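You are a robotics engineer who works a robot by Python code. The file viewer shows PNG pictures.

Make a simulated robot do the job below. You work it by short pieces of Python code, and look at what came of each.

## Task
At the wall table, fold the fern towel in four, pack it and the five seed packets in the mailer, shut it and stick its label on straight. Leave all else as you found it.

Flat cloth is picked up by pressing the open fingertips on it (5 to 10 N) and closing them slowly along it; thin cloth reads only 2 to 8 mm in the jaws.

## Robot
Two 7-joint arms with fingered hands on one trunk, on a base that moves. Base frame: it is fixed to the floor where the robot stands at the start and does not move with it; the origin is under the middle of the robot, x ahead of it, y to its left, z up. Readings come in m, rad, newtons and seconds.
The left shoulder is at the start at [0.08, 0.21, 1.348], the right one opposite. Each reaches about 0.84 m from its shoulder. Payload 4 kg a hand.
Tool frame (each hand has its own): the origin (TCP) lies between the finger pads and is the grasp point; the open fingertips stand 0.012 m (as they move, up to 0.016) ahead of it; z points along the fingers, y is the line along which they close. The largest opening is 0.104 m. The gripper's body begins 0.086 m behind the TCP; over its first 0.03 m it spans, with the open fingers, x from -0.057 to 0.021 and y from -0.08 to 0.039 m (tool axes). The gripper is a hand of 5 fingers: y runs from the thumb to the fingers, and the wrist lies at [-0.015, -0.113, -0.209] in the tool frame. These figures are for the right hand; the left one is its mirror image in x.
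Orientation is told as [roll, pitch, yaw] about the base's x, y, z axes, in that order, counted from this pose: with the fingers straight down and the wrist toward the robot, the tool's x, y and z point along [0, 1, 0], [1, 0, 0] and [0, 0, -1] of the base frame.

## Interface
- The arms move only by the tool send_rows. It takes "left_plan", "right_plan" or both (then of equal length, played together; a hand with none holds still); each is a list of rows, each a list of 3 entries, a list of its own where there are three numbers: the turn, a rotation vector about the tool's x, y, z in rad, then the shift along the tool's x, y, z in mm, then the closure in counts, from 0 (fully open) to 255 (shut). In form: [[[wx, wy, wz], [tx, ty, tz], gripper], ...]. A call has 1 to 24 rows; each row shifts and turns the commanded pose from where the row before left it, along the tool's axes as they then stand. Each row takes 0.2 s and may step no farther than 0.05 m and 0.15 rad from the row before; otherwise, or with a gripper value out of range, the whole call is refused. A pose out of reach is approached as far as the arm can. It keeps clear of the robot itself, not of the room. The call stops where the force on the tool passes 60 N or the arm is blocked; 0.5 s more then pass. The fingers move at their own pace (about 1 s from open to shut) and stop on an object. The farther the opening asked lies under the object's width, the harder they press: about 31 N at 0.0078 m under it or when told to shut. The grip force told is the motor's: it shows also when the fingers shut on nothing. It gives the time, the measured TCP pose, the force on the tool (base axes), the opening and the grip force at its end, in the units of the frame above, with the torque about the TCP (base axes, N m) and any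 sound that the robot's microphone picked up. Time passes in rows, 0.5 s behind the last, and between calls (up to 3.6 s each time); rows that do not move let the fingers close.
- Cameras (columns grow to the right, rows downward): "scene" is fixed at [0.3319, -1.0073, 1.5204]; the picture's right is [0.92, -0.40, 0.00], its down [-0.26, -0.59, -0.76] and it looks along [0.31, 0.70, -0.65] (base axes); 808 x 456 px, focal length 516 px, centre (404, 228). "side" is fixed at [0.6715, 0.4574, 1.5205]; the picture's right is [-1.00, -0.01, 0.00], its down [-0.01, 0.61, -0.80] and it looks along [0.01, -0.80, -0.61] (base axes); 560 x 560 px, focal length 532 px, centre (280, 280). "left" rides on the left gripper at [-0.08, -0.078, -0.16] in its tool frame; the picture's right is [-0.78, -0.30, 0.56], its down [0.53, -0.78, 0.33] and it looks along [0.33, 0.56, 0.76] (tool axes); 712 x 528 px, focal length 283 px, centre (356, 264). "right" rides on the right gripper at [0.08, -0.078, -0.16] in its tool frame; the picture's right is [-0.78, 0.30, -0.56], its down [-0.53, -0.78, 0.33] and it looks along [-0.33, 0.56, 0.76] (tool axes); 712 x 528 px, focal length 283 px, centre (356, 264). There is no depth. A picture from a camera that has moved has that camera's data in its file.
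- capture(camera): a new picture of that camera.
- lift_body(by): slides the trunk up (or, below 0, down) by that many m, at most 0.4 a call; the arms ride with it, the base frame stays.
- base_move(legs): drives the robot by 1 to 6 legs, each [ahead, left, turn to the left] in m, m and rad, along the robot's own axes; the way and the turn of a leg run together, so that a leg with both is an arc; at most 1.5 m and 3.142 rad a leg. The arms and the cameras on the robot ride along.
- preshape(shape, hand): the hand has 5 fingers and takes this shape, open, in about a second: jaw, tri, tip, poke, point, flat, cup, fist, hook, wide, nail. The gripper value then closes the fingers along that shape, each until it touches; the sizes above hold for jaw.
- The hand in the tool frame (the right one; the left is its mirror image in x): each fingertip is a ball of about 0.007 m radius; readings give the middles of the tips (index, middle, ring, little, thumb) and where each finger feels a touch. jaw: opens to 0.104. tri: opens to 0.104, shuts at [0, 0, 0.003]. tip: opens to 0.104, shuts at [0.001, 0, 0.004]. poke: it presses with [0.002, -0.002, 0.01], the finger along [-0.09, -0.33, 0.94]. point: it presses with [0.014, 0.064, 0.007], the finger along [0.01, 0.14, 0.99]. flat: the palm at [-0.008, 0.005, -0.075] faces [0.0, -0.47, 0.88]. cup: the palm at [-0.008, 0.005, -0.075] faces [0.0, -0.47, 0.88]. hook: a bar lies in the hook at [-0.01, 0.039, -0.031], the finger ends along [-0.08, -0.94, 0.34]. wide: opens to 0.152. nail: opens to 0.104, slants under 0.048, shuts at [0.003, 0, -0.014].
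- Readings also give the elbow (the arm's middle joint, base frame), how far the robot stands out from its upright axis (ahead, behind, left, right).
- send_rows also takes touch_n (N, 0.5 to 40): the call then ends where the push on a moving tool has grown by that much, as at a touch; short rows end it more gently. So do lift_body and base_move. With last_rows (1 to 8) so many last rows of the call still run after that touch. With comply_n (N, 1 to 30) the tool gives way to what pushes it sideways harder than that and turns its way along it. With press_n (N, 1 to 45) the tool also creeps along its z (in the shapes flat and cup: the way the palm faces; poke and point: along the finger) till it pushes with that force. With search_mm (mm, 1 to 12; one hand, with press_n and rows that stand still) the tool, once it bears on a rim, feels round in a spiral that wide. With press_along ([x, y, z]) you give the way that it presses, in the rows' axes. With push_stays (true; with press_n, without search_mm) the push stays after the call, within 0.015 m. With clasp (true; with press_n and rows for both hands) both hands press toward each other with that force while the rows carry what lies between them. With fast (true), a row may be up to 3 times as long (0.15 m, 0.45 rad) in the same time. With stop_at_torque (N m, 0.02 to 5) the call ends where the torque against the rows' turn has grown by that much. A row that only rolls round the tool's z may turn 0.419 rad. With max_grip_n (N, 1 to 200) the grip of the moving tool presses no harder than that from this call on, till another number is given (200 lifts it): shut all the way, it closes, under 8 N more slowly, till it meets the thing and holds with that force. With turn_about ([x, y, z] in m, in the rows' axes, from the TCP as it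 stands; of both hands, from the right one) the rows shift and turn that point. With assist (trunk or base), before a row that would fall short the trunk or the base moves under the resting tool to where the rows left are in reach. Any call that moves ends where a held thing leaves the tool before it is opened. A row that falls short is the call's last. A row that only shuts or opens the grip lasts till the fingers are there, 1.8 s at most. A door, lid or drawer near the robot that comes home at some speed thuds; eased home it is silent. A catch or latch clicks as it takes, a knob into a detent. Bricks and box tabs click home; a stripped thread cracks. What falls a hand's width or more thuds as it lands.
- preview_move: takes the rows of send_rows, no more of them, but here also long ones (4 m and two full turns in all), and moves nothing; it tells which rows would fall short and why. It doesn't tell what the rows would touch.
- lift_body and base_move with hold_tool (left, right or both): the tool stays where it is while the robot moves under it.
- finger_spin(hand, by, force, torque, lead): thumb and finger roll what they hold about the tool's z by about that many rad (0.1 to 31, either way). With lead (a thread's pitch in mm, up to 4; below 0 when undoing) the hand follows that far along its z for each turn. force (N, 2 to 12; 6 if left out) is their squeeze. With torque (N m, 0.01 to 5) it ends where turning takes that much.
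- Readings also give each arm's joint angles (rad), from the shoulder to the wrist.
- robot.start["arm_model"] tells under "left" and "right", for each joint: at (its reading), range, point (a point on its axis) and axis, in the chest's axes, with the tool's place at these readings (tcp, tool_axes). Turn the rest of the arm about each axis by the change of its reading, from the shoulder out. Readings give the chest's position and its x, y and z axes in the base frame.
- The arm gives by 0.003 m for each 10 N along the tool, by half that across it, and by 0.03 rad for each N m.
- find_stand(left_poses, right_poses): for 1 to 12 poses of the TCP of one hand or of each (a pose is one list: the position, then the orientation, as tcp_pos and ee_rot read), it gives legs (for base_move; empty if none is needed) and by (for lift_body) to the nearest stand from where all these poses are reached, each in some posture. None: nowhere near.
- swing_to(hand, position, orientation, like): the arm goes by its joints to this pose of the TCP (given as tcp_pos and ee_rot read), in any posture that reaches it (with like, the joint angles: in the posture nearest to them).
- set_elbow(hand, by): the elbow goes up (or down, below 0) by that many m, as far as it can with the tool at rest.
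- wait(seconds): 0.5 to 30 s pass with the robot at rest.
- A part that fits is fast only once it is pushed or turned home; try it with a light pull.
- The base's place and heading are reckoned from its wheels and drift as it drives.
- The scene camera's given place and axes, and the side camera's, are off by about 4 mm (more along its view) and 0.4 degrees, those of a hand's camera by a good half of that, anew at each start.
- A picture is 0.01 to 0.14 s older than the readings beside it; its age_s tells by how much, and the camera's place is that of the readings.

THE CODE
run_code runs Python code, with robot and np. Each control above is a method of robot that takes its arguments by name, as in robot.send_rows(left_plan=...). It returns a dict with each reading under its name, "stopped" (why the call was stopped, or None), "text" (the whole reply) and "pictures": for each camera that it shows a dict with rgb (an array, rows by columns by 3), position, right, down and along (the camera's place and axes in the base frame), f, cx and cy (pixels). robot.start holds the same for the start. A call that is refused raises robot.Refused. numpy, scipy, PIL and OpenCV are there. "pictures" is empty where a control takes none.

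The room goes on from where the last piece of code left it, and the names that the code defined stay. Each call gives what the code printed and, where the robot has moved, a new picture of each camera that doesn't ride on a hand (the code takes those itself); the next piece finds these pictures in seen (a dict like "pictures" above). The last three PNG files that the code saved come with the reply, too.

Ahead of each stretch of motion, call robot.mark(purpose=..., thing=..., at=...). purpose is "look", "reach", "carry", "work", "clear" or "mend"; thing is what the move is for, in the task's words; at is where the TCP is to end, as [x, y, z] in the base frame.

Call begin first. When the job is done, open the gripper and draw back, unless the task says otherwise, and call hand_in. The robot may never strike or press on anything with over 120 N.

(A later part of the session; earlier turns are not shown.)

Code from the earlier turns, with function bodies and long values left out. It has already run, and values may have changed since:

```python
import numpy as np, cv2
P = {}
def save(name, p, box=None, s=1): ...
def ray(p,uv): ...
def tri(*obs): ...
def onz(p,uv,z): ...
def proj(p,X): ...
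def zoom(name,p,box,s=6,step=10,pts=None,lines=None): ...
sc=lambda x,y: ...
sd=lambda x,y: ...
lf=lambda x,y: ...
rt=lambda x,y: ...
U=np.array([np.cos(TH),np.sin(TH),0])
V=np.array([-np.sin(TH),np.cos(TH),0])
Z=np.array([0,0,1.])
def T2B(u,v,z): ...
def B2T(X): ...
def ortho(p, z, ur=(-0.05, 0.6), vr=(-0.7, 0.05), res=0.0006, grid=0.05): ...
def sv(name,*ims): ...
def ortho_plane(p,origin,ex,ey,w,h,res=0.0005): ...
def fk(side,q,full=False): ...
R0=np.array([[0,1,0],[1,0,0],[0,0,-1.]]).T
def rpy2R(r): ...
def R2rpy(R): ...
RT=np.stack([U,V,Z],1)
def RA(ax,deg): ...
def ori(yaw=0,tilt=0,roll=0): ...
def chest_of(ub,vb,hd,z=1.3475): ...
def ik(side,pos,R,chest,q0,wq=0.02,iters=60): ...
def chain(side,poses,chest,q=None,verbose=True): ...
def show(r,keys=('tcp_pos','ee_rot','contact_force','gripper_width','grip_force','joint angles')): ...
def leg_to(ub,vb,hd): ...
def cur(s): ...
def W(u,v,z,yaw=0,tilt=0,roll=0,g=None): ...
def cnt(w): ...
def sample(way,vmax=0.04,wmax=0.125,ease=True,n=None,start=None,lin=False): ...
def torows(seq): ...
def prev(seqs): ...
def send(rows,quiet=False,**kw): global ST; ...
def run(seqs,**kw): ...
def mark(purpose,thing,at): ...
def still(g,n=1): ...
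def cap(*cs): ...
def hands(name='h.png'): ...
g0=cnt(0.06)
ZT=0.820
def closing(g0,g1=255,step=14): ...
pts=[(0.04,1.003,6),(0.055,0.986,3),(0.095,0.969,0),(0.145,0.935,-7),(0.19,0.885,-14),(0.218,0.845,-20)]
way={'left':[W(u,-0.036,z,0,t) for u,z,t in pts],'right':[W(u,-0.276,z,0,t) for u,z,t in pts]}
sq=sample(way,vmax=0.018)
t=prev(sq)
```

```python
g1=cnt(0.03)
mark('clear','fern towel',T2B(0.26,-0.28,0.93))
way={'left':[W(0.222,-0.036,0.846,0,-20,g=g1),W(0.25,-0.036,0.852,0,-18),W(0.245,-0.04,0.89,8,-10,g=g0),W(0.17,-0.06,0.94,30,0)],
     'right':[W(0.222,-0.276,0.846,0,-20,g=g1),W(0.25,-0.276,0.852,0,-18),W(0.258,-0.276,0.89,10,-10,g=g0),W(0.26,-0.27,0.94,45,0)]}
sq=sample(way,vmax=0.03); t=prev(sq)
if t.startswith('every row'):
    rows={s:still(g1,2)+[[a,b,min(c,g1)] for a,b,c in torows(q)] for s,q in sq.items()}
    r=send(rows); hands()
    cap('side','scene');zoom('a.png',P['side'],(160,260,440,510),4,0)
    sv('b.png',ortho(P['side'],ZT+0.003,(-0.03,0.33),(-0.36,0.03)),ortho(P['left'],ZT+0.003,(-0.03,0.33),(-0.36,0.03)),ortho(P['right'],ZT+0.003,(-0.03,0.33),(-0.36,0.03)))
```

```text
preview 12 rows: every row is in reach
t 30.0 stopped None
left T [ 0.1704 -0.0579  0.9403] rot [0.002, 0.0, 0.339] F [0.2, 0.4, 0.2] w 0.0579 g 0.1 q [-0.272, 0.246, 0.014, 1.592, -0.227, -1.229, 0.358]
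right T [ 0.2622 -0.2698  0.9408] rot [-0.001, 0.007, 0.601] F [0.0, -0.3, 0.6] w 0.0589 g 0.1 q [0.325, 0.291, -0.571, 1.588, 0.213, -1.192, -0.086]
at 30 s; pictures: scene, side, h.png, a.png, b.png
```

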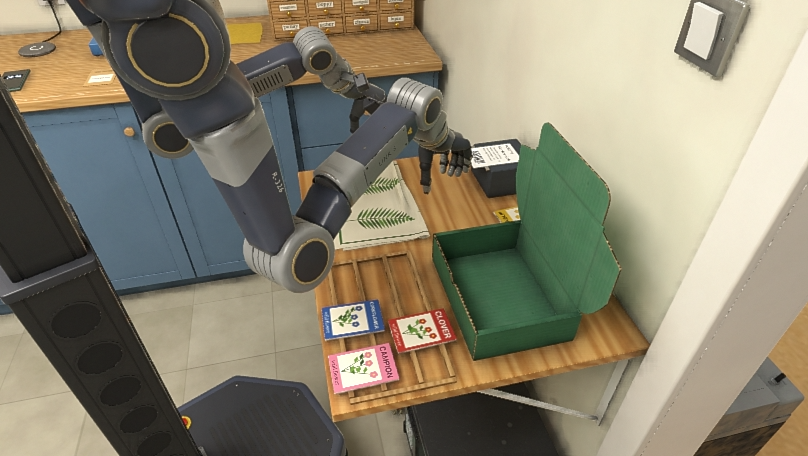

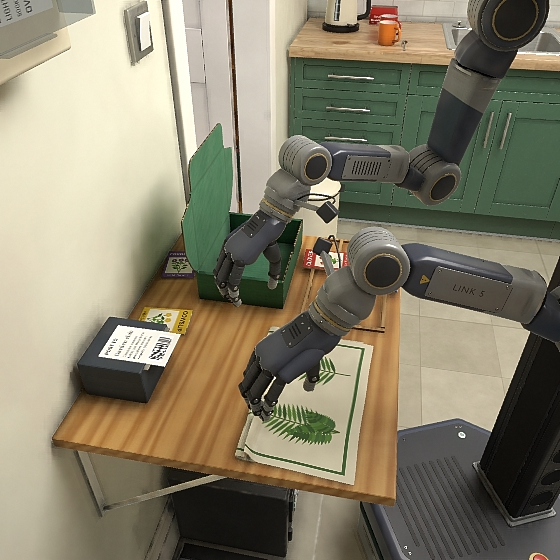

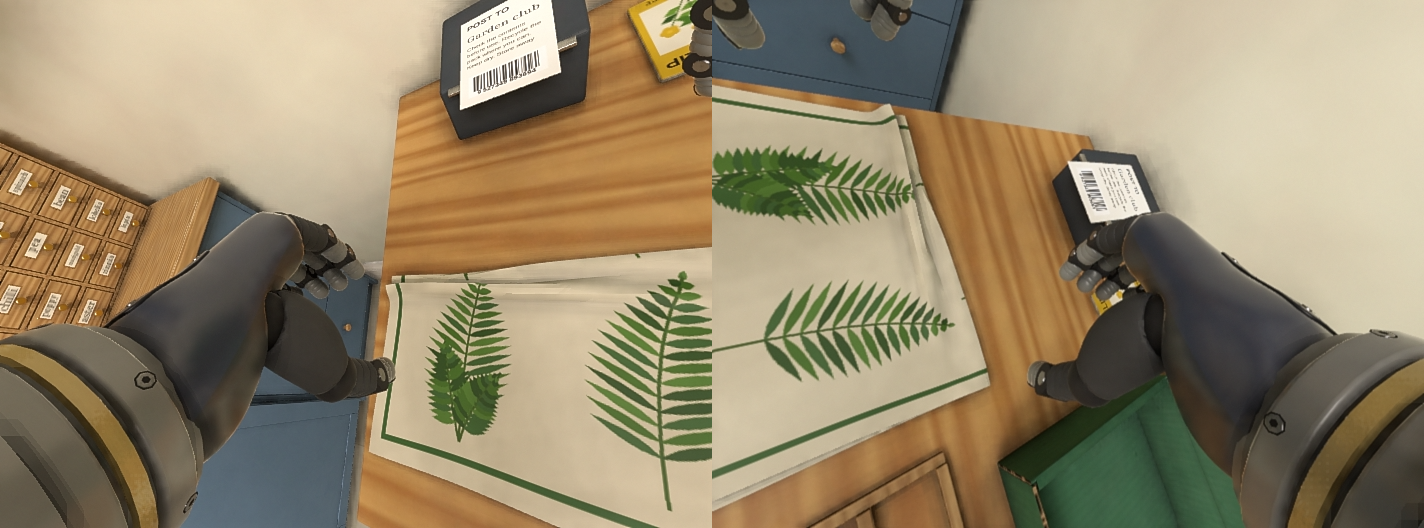

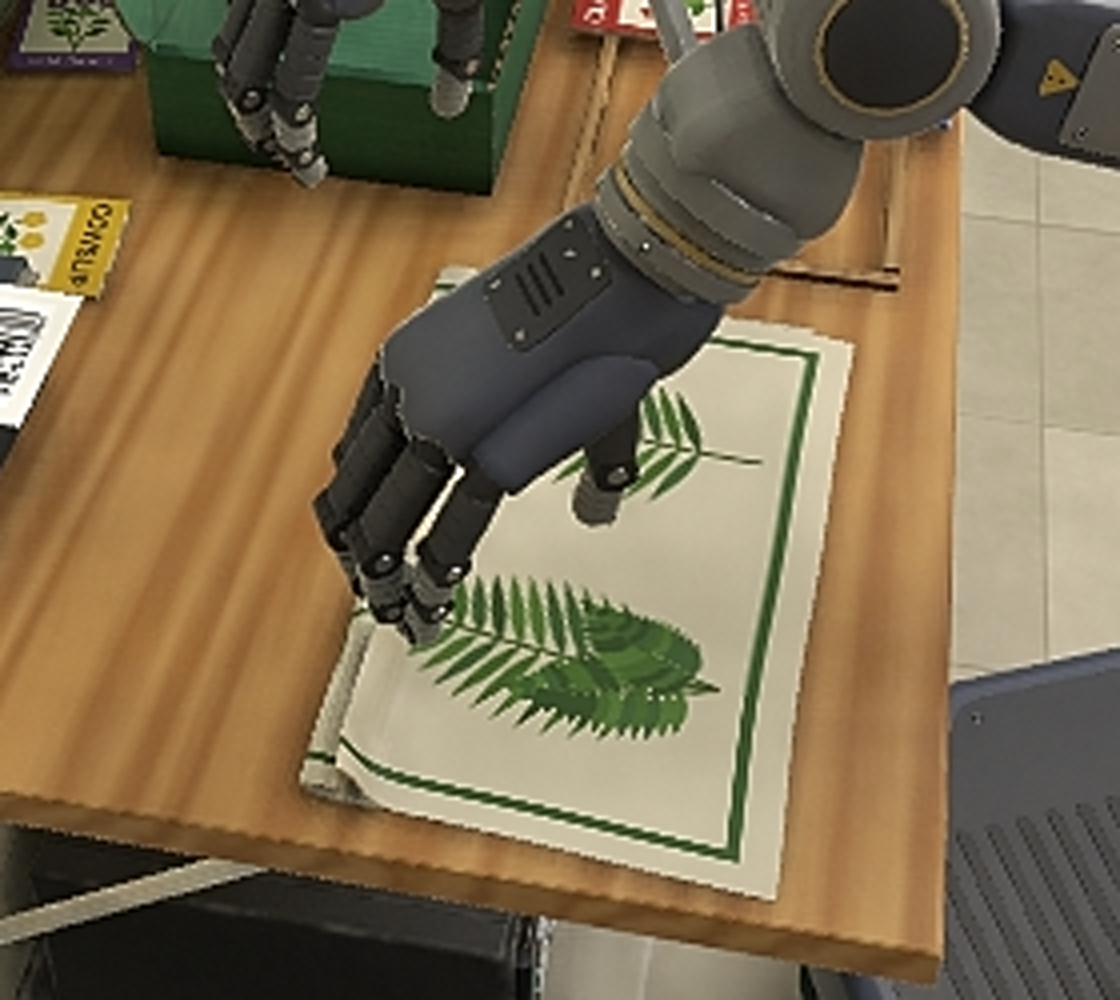

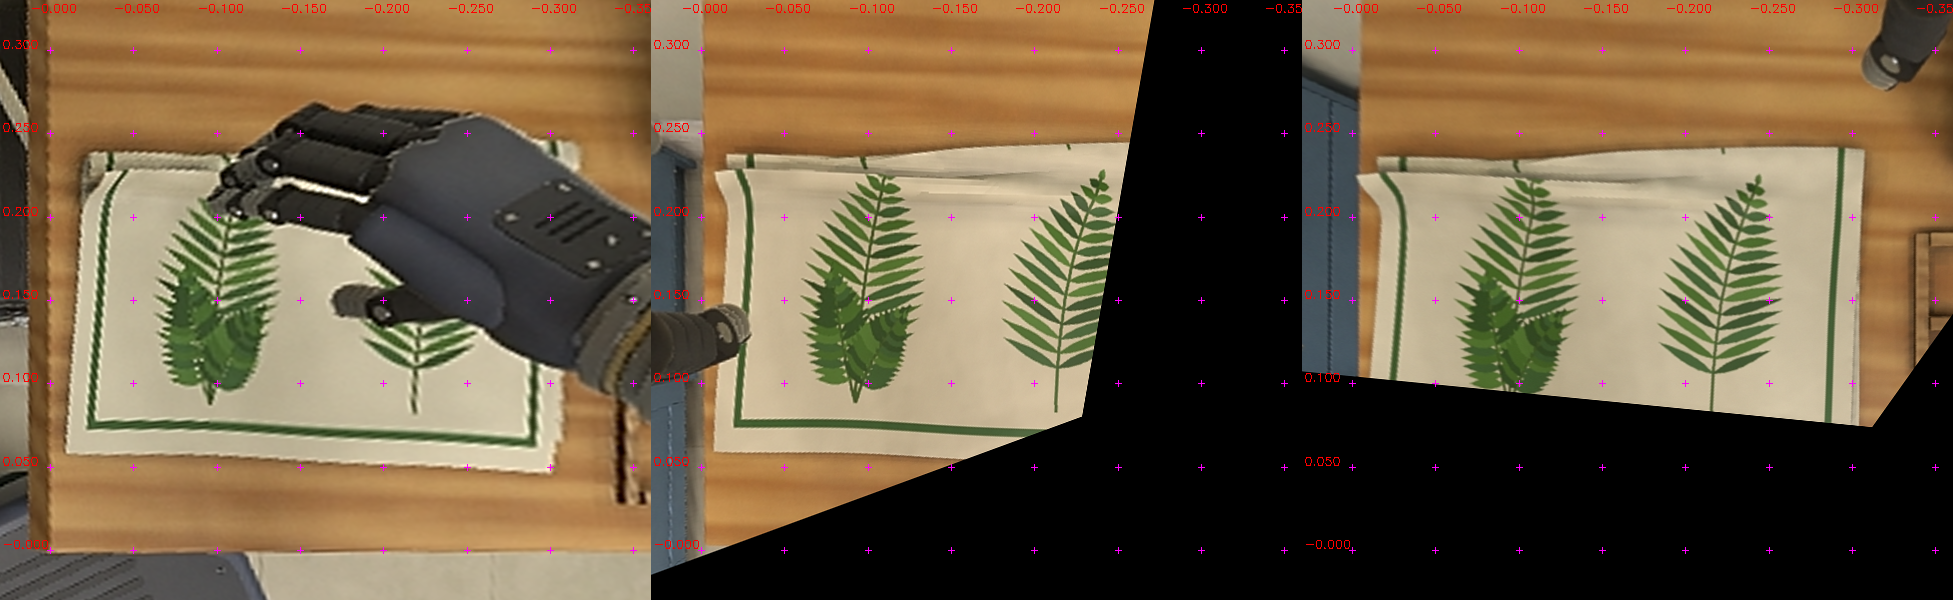

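```python
for ul,ur,toe,ro in [(0.092,0.22,8,11),(0.09,0.222,8,12),(0.092,0.215,10,12),(0.092,0.215,8,8),(0.092,0.215,0,0),(0.092,0.2,8,18)]:
    way={'left':[W(0.10,-0.13,0.91,65,0,-ro*0.8),W(ul,-0.156,0.85,90-toe,0,-ro)],'right':[W(0.245,-0.18,0.91,85,0,ro*0.8),W(ur,-0.156,0.85,90+toe,0,ro)]}
    print(ul,ur,toe,ro); sq=sample(way); t=prev(sq)
```

```text
0.092 0.22 8 11
preview 11 rows: every row is in reach
0.09 0.222 8 12
preview 11 rows: every row is in reach
0.092 0.215 10 12
preview 11 rows: every row is in reach
0.092 0.215 8 8
preview 11 rows: every row is in reach
0.092 0.215 0 0
preview 13 rows: every row is in reach
0.092 0.2 8 18
preview 11 rows: every row is in reach
at 30 s; pictures: scene, side
```

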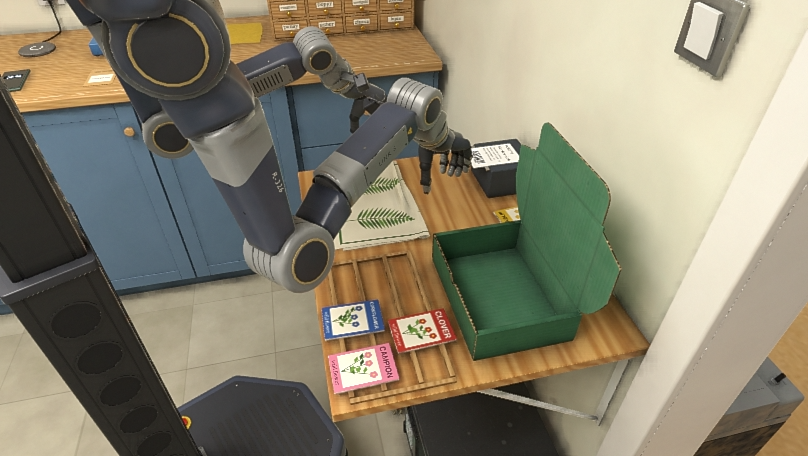

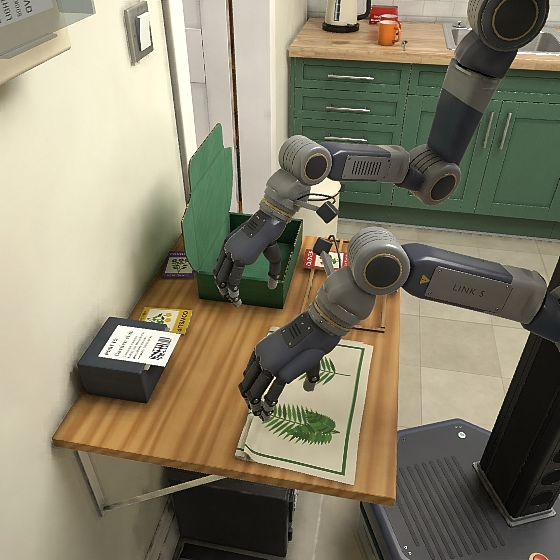

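```python
def cambox(s,p,R,half=(0.016,0.016,0.014),back=0.012):
    m=-1 if s=='left' else 1
    c=np.array([0.08*m,-0.078,-0.16]); rr=np.array([-0.78,0.30*m,-0.56*m]); dd=np.array([-0.53*m,-0.78,0.33]); al=np.array([-0.33*m,0.56,0.76])
    c=c-al*back
    return np.array([p+R@(c+a*half[0]*rr+b*half[1]*dd+e*half[2]*al) for a in(-1,1) for b in(-1,1) for e in(-1,1)])
pts=np.vstack([cambox(s,*cur(s)) for s in ('left','right')])
zoom('a.png',P['side'],(270,170,380,280),10,0,pts=pts)
for ul,ur,toe,ro in [(0.092,0.22,8,11),(0.09,0.222,8,12),(0.092,0.215,10,12),(0.092,0.215,8,8)]:
    a=cambox('left',*W(ul,-0.156,0.85,90-toe,0,-ro)[:2]); b=cambox('right',*W(ur,-0.156,0.85,90+toe,0,ro)[:2])
    print(ul,ur,toe,ro,(b@U).min()-(a@U).max())
```

```text
0.092 0.22 8 11 0.005205397422889169
0.09 0.222 8 12 0.01592455660628045
0.092 0.215 10 12 0.013547356367870522
0.092 0.215 8 8 -0.019676354941845497
at 30 s; pictures: a.png
```

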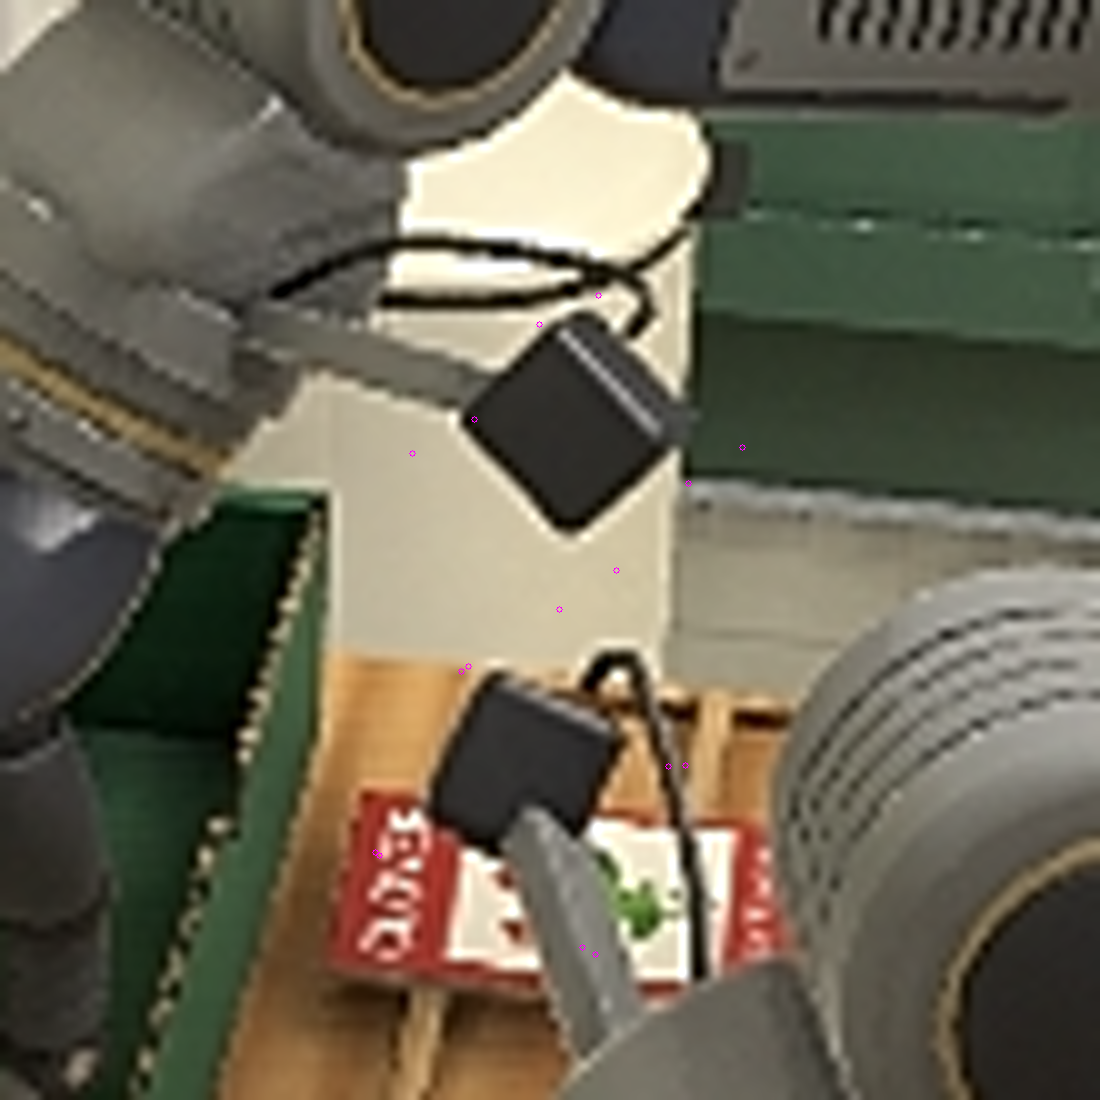

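```python
toe,ro=8,10
g2=cnt(0.056)
way={'left':[W(0.10,-0.13,0.90,68,0,-9,g=g2),W(0.092,-0.153,0.846,90-toe,1.5,-ro)],'right':[W(0.242,-0.185,0.90,85,0,9,g=g2),W(0.22,-0.158,0.846,90+toe,1.5,ro)]}
sq=sample(way)
print(min(np.linalg.norm(cambox('left',*a[:2]).mean(0)-cambox('right',*b[:2]).mean(0)) for a,b in zip(sq['left'],sq['right'])))
mark('reach','fern towel',T2B(0.22,-0.158,0.836))
r=run(sq)
if not r['stopped']:
    way={'left':[W(0.092,-0.153,0.840,90-toe,1.5,-ro)],'right':[W(0.22,-0.158,0.840,90+toe,1.5,ro)]}
    sq=sample(way,n=1)
    r=send({s:torows(q)+still(g2,4) for s,q in sq.items()},press_n=8); print(r['left_torque'],r['right_torque'],r['left_fingertips'],r['right_fingertips'])
    hands(); cap('side'); zoom('a.png',P['side'],(160,200,440,510),4,0)
```

```text
0.047560322411172314
t 32.4 stopped None
left T [ 0.0918 -0.1534  0.8462] rot [-0.172, -0.031, 1.253] F [-0.5, -0.7, -0.5] w 0.056 g 0.0 q [-0.606, 0.108, -0.19, 1.395, -0.677, -1.525, 1.899]
right T [ 0.2202 -0.1595  0.8466] rot [0.175, -0.026, 1.52] F [-0.4, 0.6, -1.0] w 0.0562 g 0.1 q [0.031, 0.707, -0.59, 0.668, 1.098, -1.103, -1.152]
t 33.9 stopped None
left T [ 0.0931 -0.1534  0.8333] rot [-0.173, -0.026, 1.252] F [-1.5, -0.3, 7.8] w 0.056 g 0.0 q [-0.6, 0.119, -0.187, 1.344, -0.672, -1.485, 1.915]
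right T [ 0.2197 -0.1584  0.8345] rot [0.171, -0.029, 1.538] F [0.6, -0.1, 9.3] w 0.0564 g 0.0 q [-0.007, 0.731, -0.572, 0.571, 1.131, -1.073, -1.22]
[0.17, 0.07, 0.02] [-0.02, -0.04, 0.01] [[-0.0059, 0.0353, 0.0033], [0.0109, 0.0345, 0.0036], [0.0272, 0.036, -0.0001], [0.0431, 0.0382, -0.0118], [0.0001, -0.0366, 0.0029]] [[0.0065, 0.0342, 0.0044], [-0.0109, 0.0353, 0.0035], [-0.0274, 0.0355, 0.001], [-0.0438, 0.0372, -0.0131], [0.0006, -0.0357, 0.0027]]
at 34 s; pictures: scene, side, h.png, a.png
```

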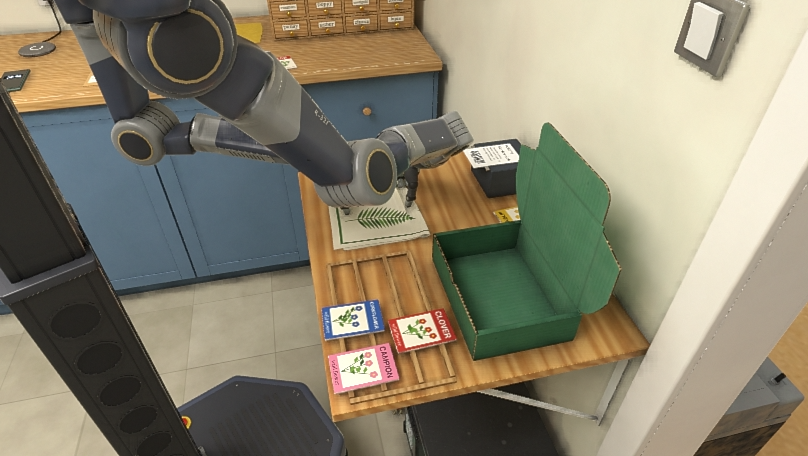

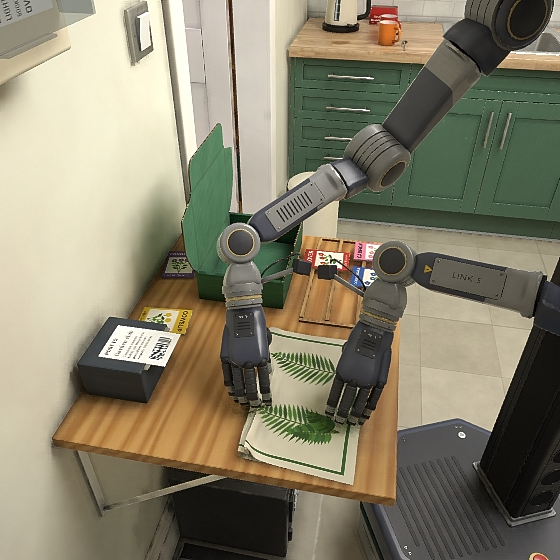

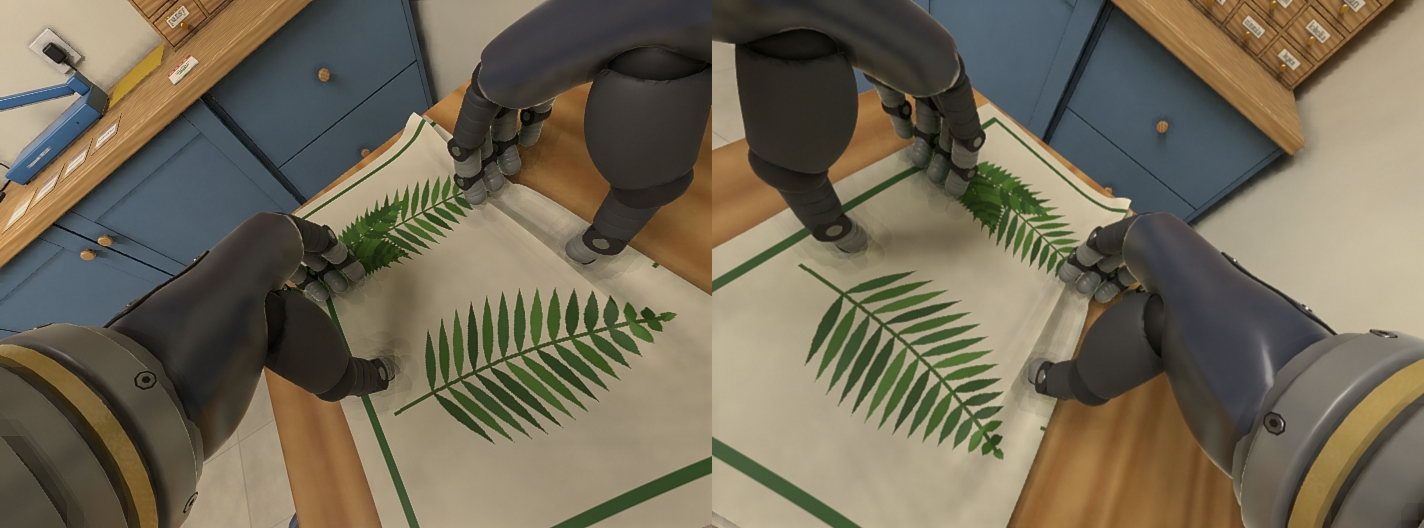

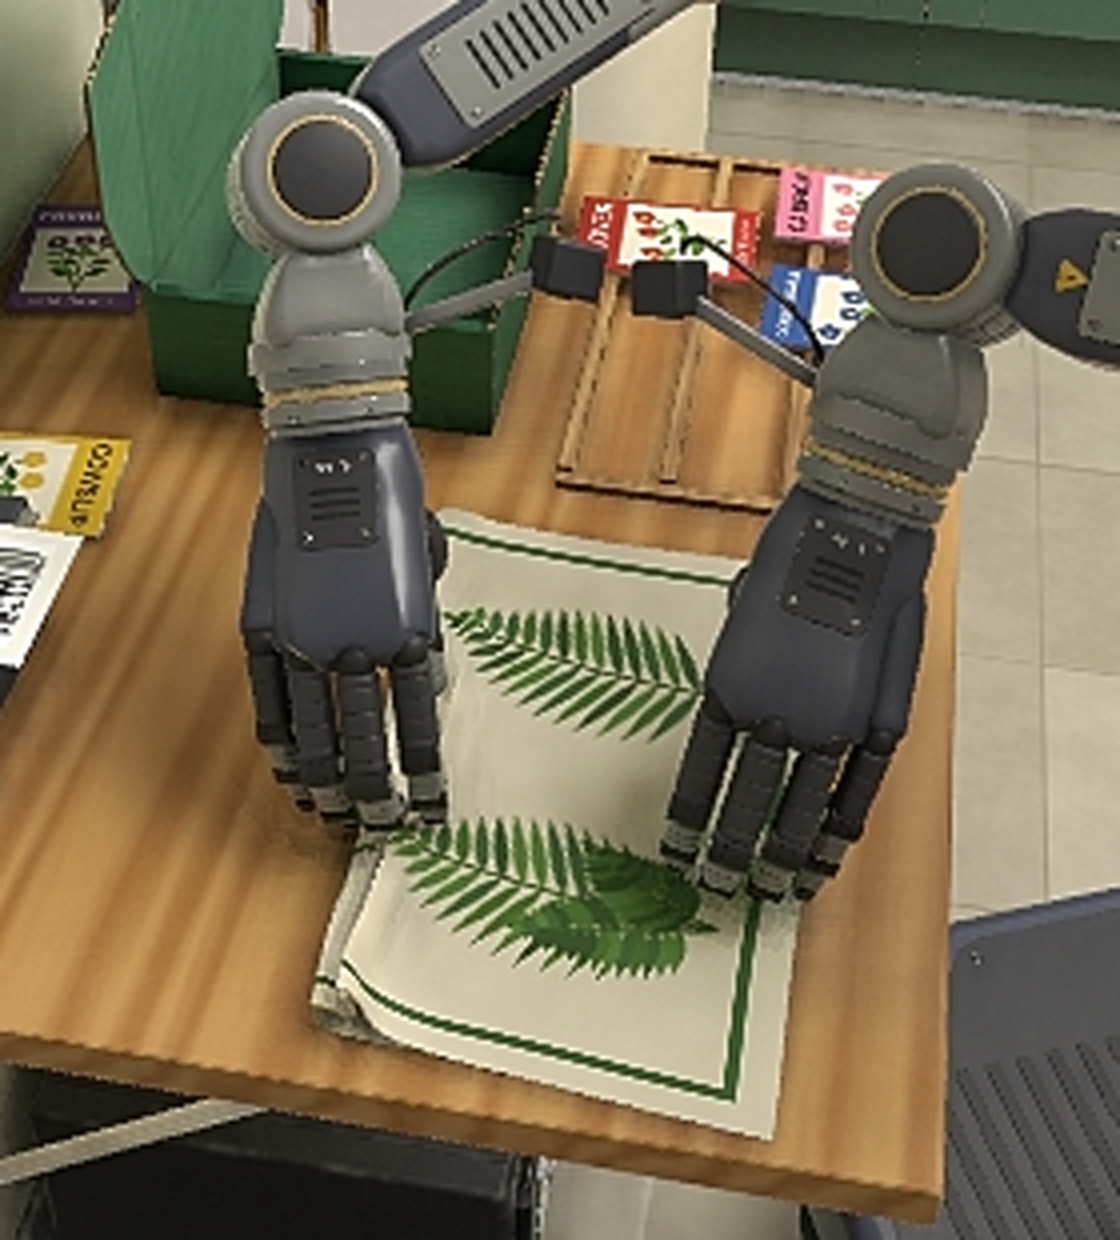

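```python
mark('work','fern towel',cur('right')[0])
rows={'left':[[[-0.005,0,0],[0,0,0],g2]]+still(255,8),'right':still(g2,1)+still(255,8)}
r=send(rows,press_n=8); print(r['left_torque'],r['right_torque'],r['left_fingertips'],r['right_fingertips'])
hands(); cap('side'); zoom('a.png',P['side'],(200,300,420,510),5,0)
```

```text
t 36.2 stopped None
left T [ 0.0967 -0.1524  0.8339] rot [-0.178, -0.031, 1.252] F [2.1, 0.7, 7.8] w 0.0084 g 0.1 q [-0.602, 0.12, -0.188, 1.34, -0.679, -1.482, 1.923]
right T [ 0.2173 -0.1568  0.8331] rot [0.173, -0.033, 1.538] F [-0.8, 1.5, 5.5] w 0.0073 g 0.0 q [-0.009, 0.728, -0.571, 0.576, 1.131, -1.073, -1.222]
[0.06, 0.11, -0.06] [0.05, -0.04, 0.05] [[-0.006, 0.0049, 0.0044], [0.0102, 0.0097, 0.0031], [0.0266, 0.0079, -0.0001], [0.0433, 0.0134, -0.0118], [0.0, -0.0143, 0.0027]] [[0.0061, 0.0045, 0.004], [-0.0113, 0.01, 0.0029], [-0.0273, 0.0034, 0.0006], [-0.0434, 0.0038, -0.0117], [0.0009, -0.0133, 0.0032]]
at 38 s; pictures: scene, side, h.png, a.png
```

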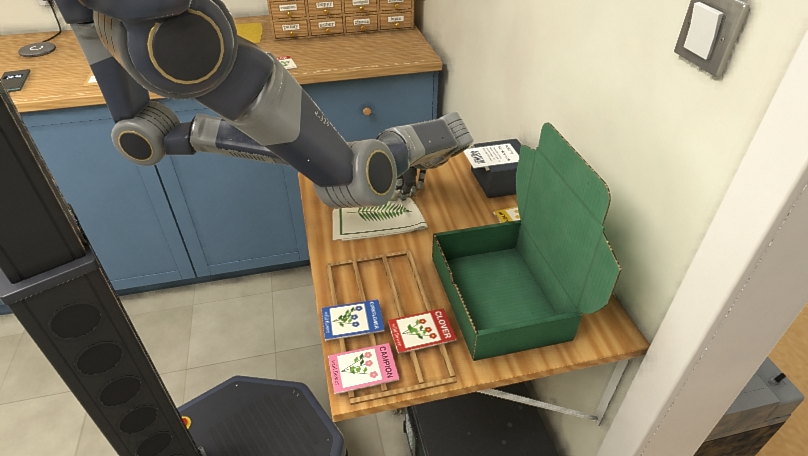

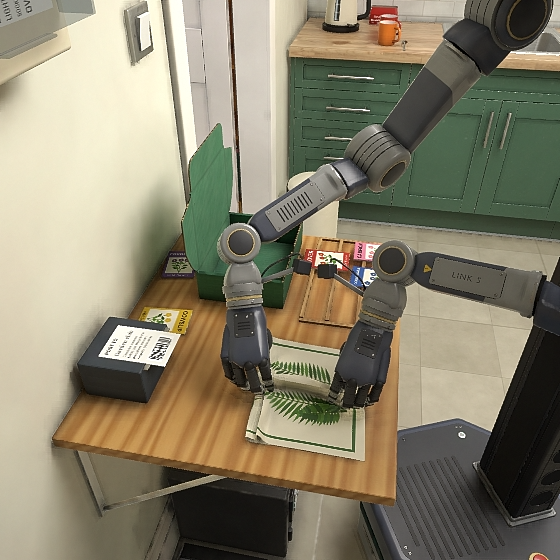

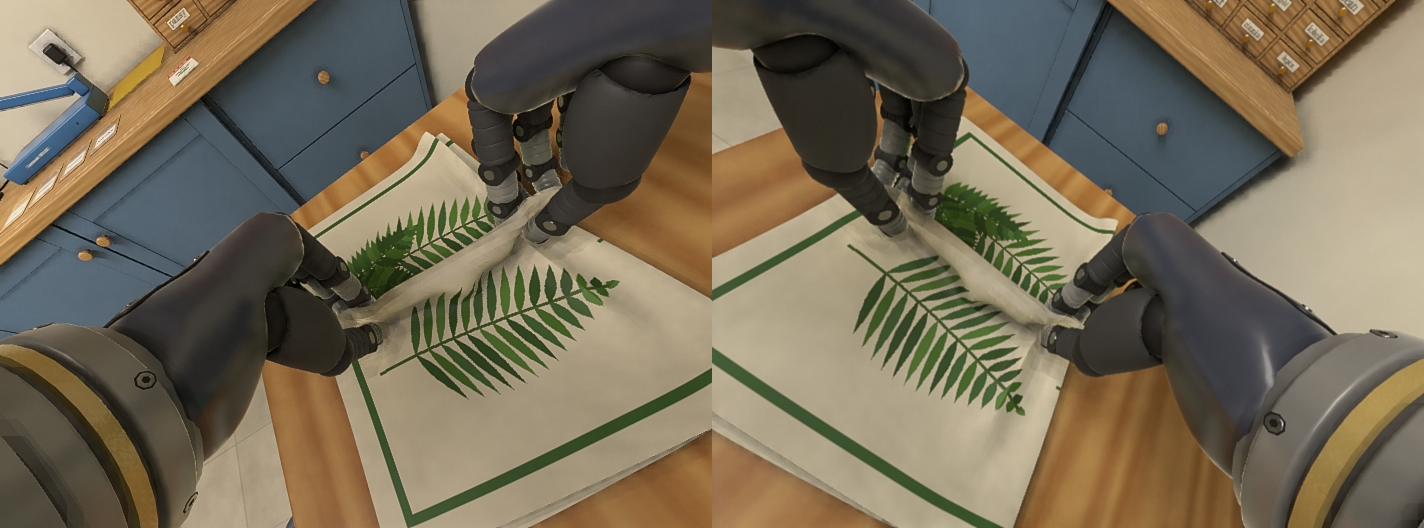

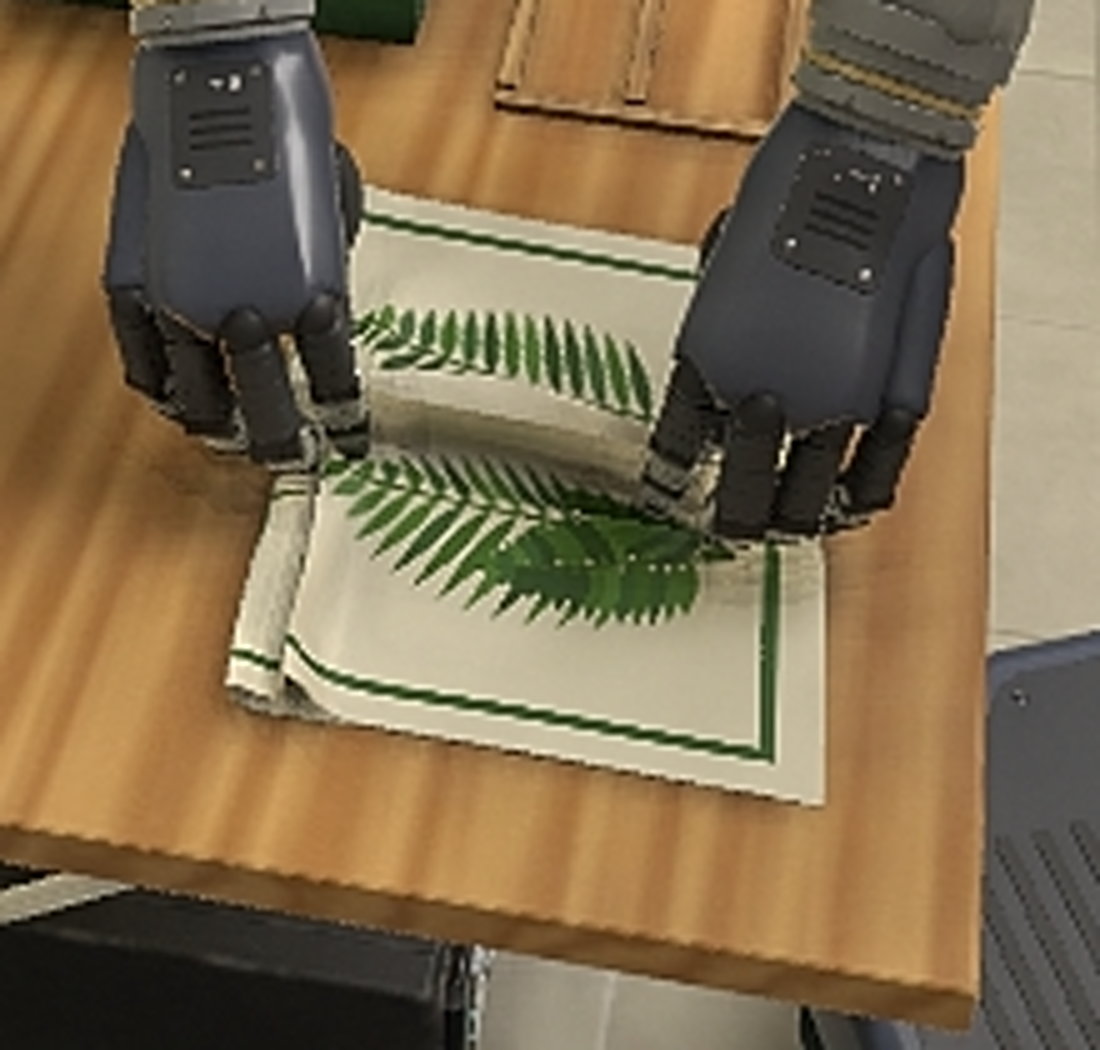

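```python
def dz(s,h,du=0,dv=0,g=None): p,R=cur(s); return (p+h*Z+du*U+dv*V,R,g)
sq=sample({s:[dz(s,0.085)] for s in ('left','right')},vmax=0.02)
mark('work','fern towel',sq['right'][-1][0])
r=send({s:still(255,1)+torows(q) for s,q in sq.items()})
hands(); cap('side','scene'); zoom('a.png',P['side'],(200,280,420,490),5,0); zoom('b.png',P['scene'],(280,130,480,280),5,0)
```

```text
t 40.3 stopped None
left T [ 0.0936 -0.1528  0.9132] rot [-0.175, -0.026, 1.252] F [2.1, 0.3, 0.6] w 0.0001 g 30.6 q [-0.6, 0.138, -0.192, 1.593, -0.674, -1.696, 1.752]
right T [ 0.2169 -0.1593  0.9156] rot [0.175, -0.027, 1.534] F [-1.5, 1.1, 0.7] w 0.0 g 31.1 q [0.091, 0.709, -0.597, 0.916, 1.026, -1.267, -0.974]
at 43 s; pictures: scene, side, h.png, a.png, b.png
```

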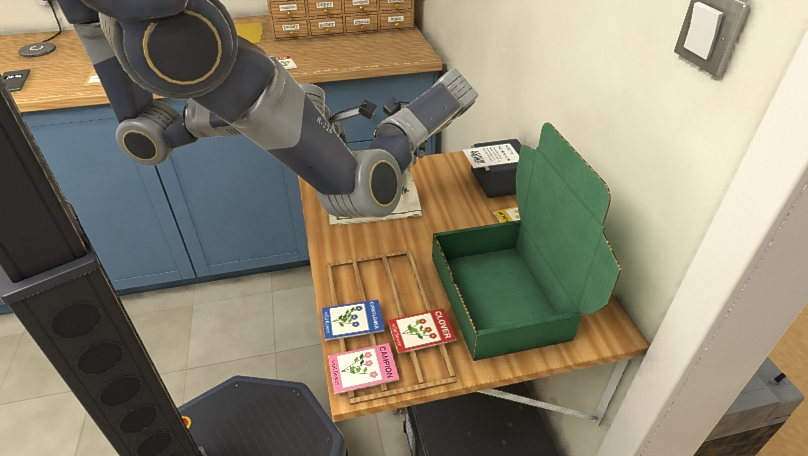

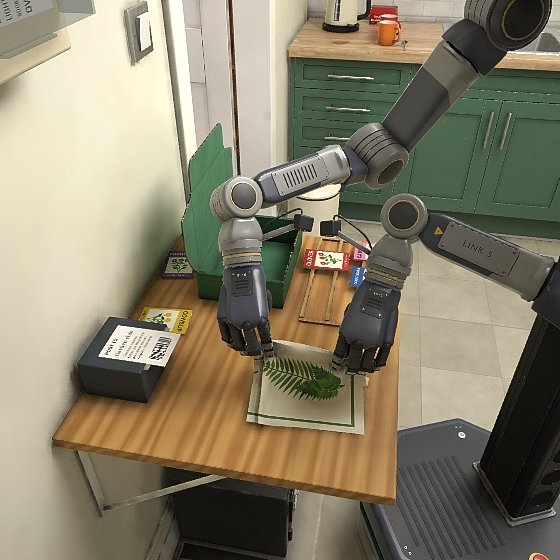

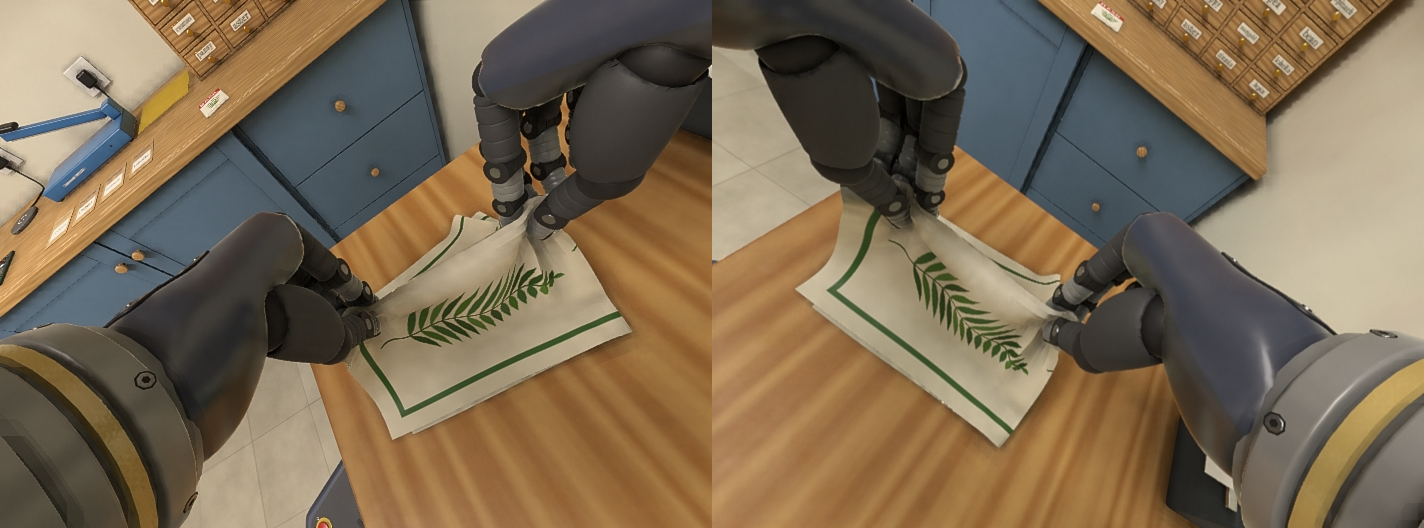

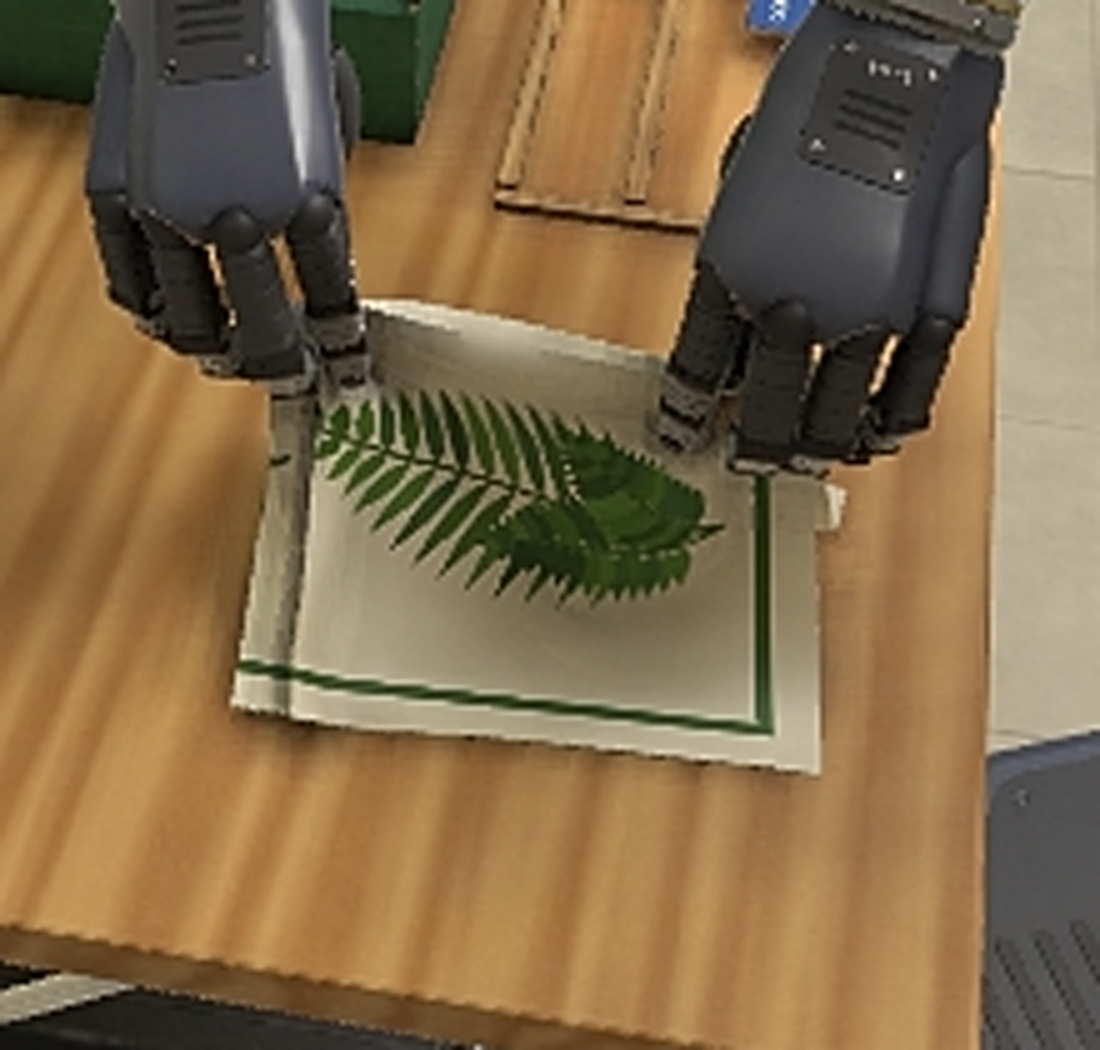

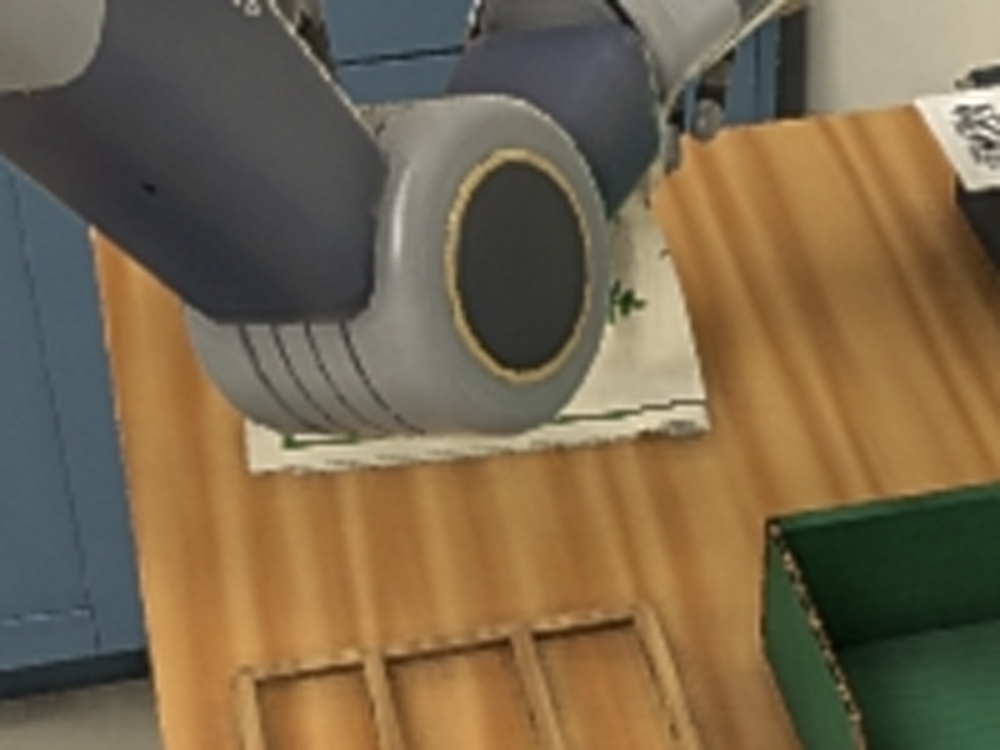

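```python
def pair(uc,vc,z,yp=0,tilt=0,sp=0.121,toe=8,ro=11,g=None):
    A=RA([0,0,1],yp); B=A@RA([0,1,0],-tilt); off=A@np.array([0,sp/2,0])
    c=np.array([uc,vc,z])
    return ((T2B(*(c+off)),RT@B@RA([0,0,1],-toe)@RA([1,0,0],-ro)@R0,g),(T2B(*(c-off)),RT@B@RA([0,0,1],toe)@RA([1,0,0],ro)@R0,g))
def pairway(L): return {'left':[x[0] for x in L],'right':[x[1] for x in L]}
way=pairway([pair(0.16,-0.156,0.955,87),pair(0.19,-0.165,0.975,65),pair(0.23,-0.175,0.978,42),pair(0.27,-0.185,0.978,20),pair(0.295,-0.19,0.975,0)])
sq=sample(way,vmax=0.025,wmax=0.11); t=prev(sq)
print([round(np.linalg.norm(a[0]-b[0]),4) for a,b in zip(sq['left'],sq['right'])])
if t.startswith('every row'):
    mark('work','fern towel',sq['right'][-1][0])
    r=run(sq); hands()
    cap('side','scene');zoom('a.png',P['side'],(130,230,380,480),4,0); zoom('b.png',P['scene'],(320,110,520,260),5,0)
```

```text
preview 19 rows: every row is in reach
[np.float64(0.1235), np.float64(0.123), np.float64(0.1217), np.float64(0.1201), np.float64(0.119), np.float64(0.1194), np.float64(0.1207), np.float64(0.1211), np.float64(0.1212), np.float64(0.1212), np.float64(0.1212), np.float64(0.1209), np.float64(0.121), np.float64(0.1214), np.float64(0.1213), np.float64(0.1207), np.float64(0.1205), np.float64(0.1207), np.float64(0.1209), np.float64(0.121)]
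t 50.4 stopped None
left T [ 0.2963 -0.131   0.9774] rot [-0.187, 0.0, -0.32] F [0.3, 0.1, -0.6] w 0.0001 g 31.2 q [-0.171, 0.705, -0.093, 1.051, 0.422, -1.185, -0.291]
right T [ 0.2969 -0.2492  0.9736] rot [0.196, 0.001, -0.04] F [-1.3, 0.4, -0.1] w 0.0 g 30.8 q [0.155, 0.384, -0.503, 1.56, -0.073, -1.272, 0.73]
at 53 s; pictures: scene, side, h.png, a.png, b.png
```

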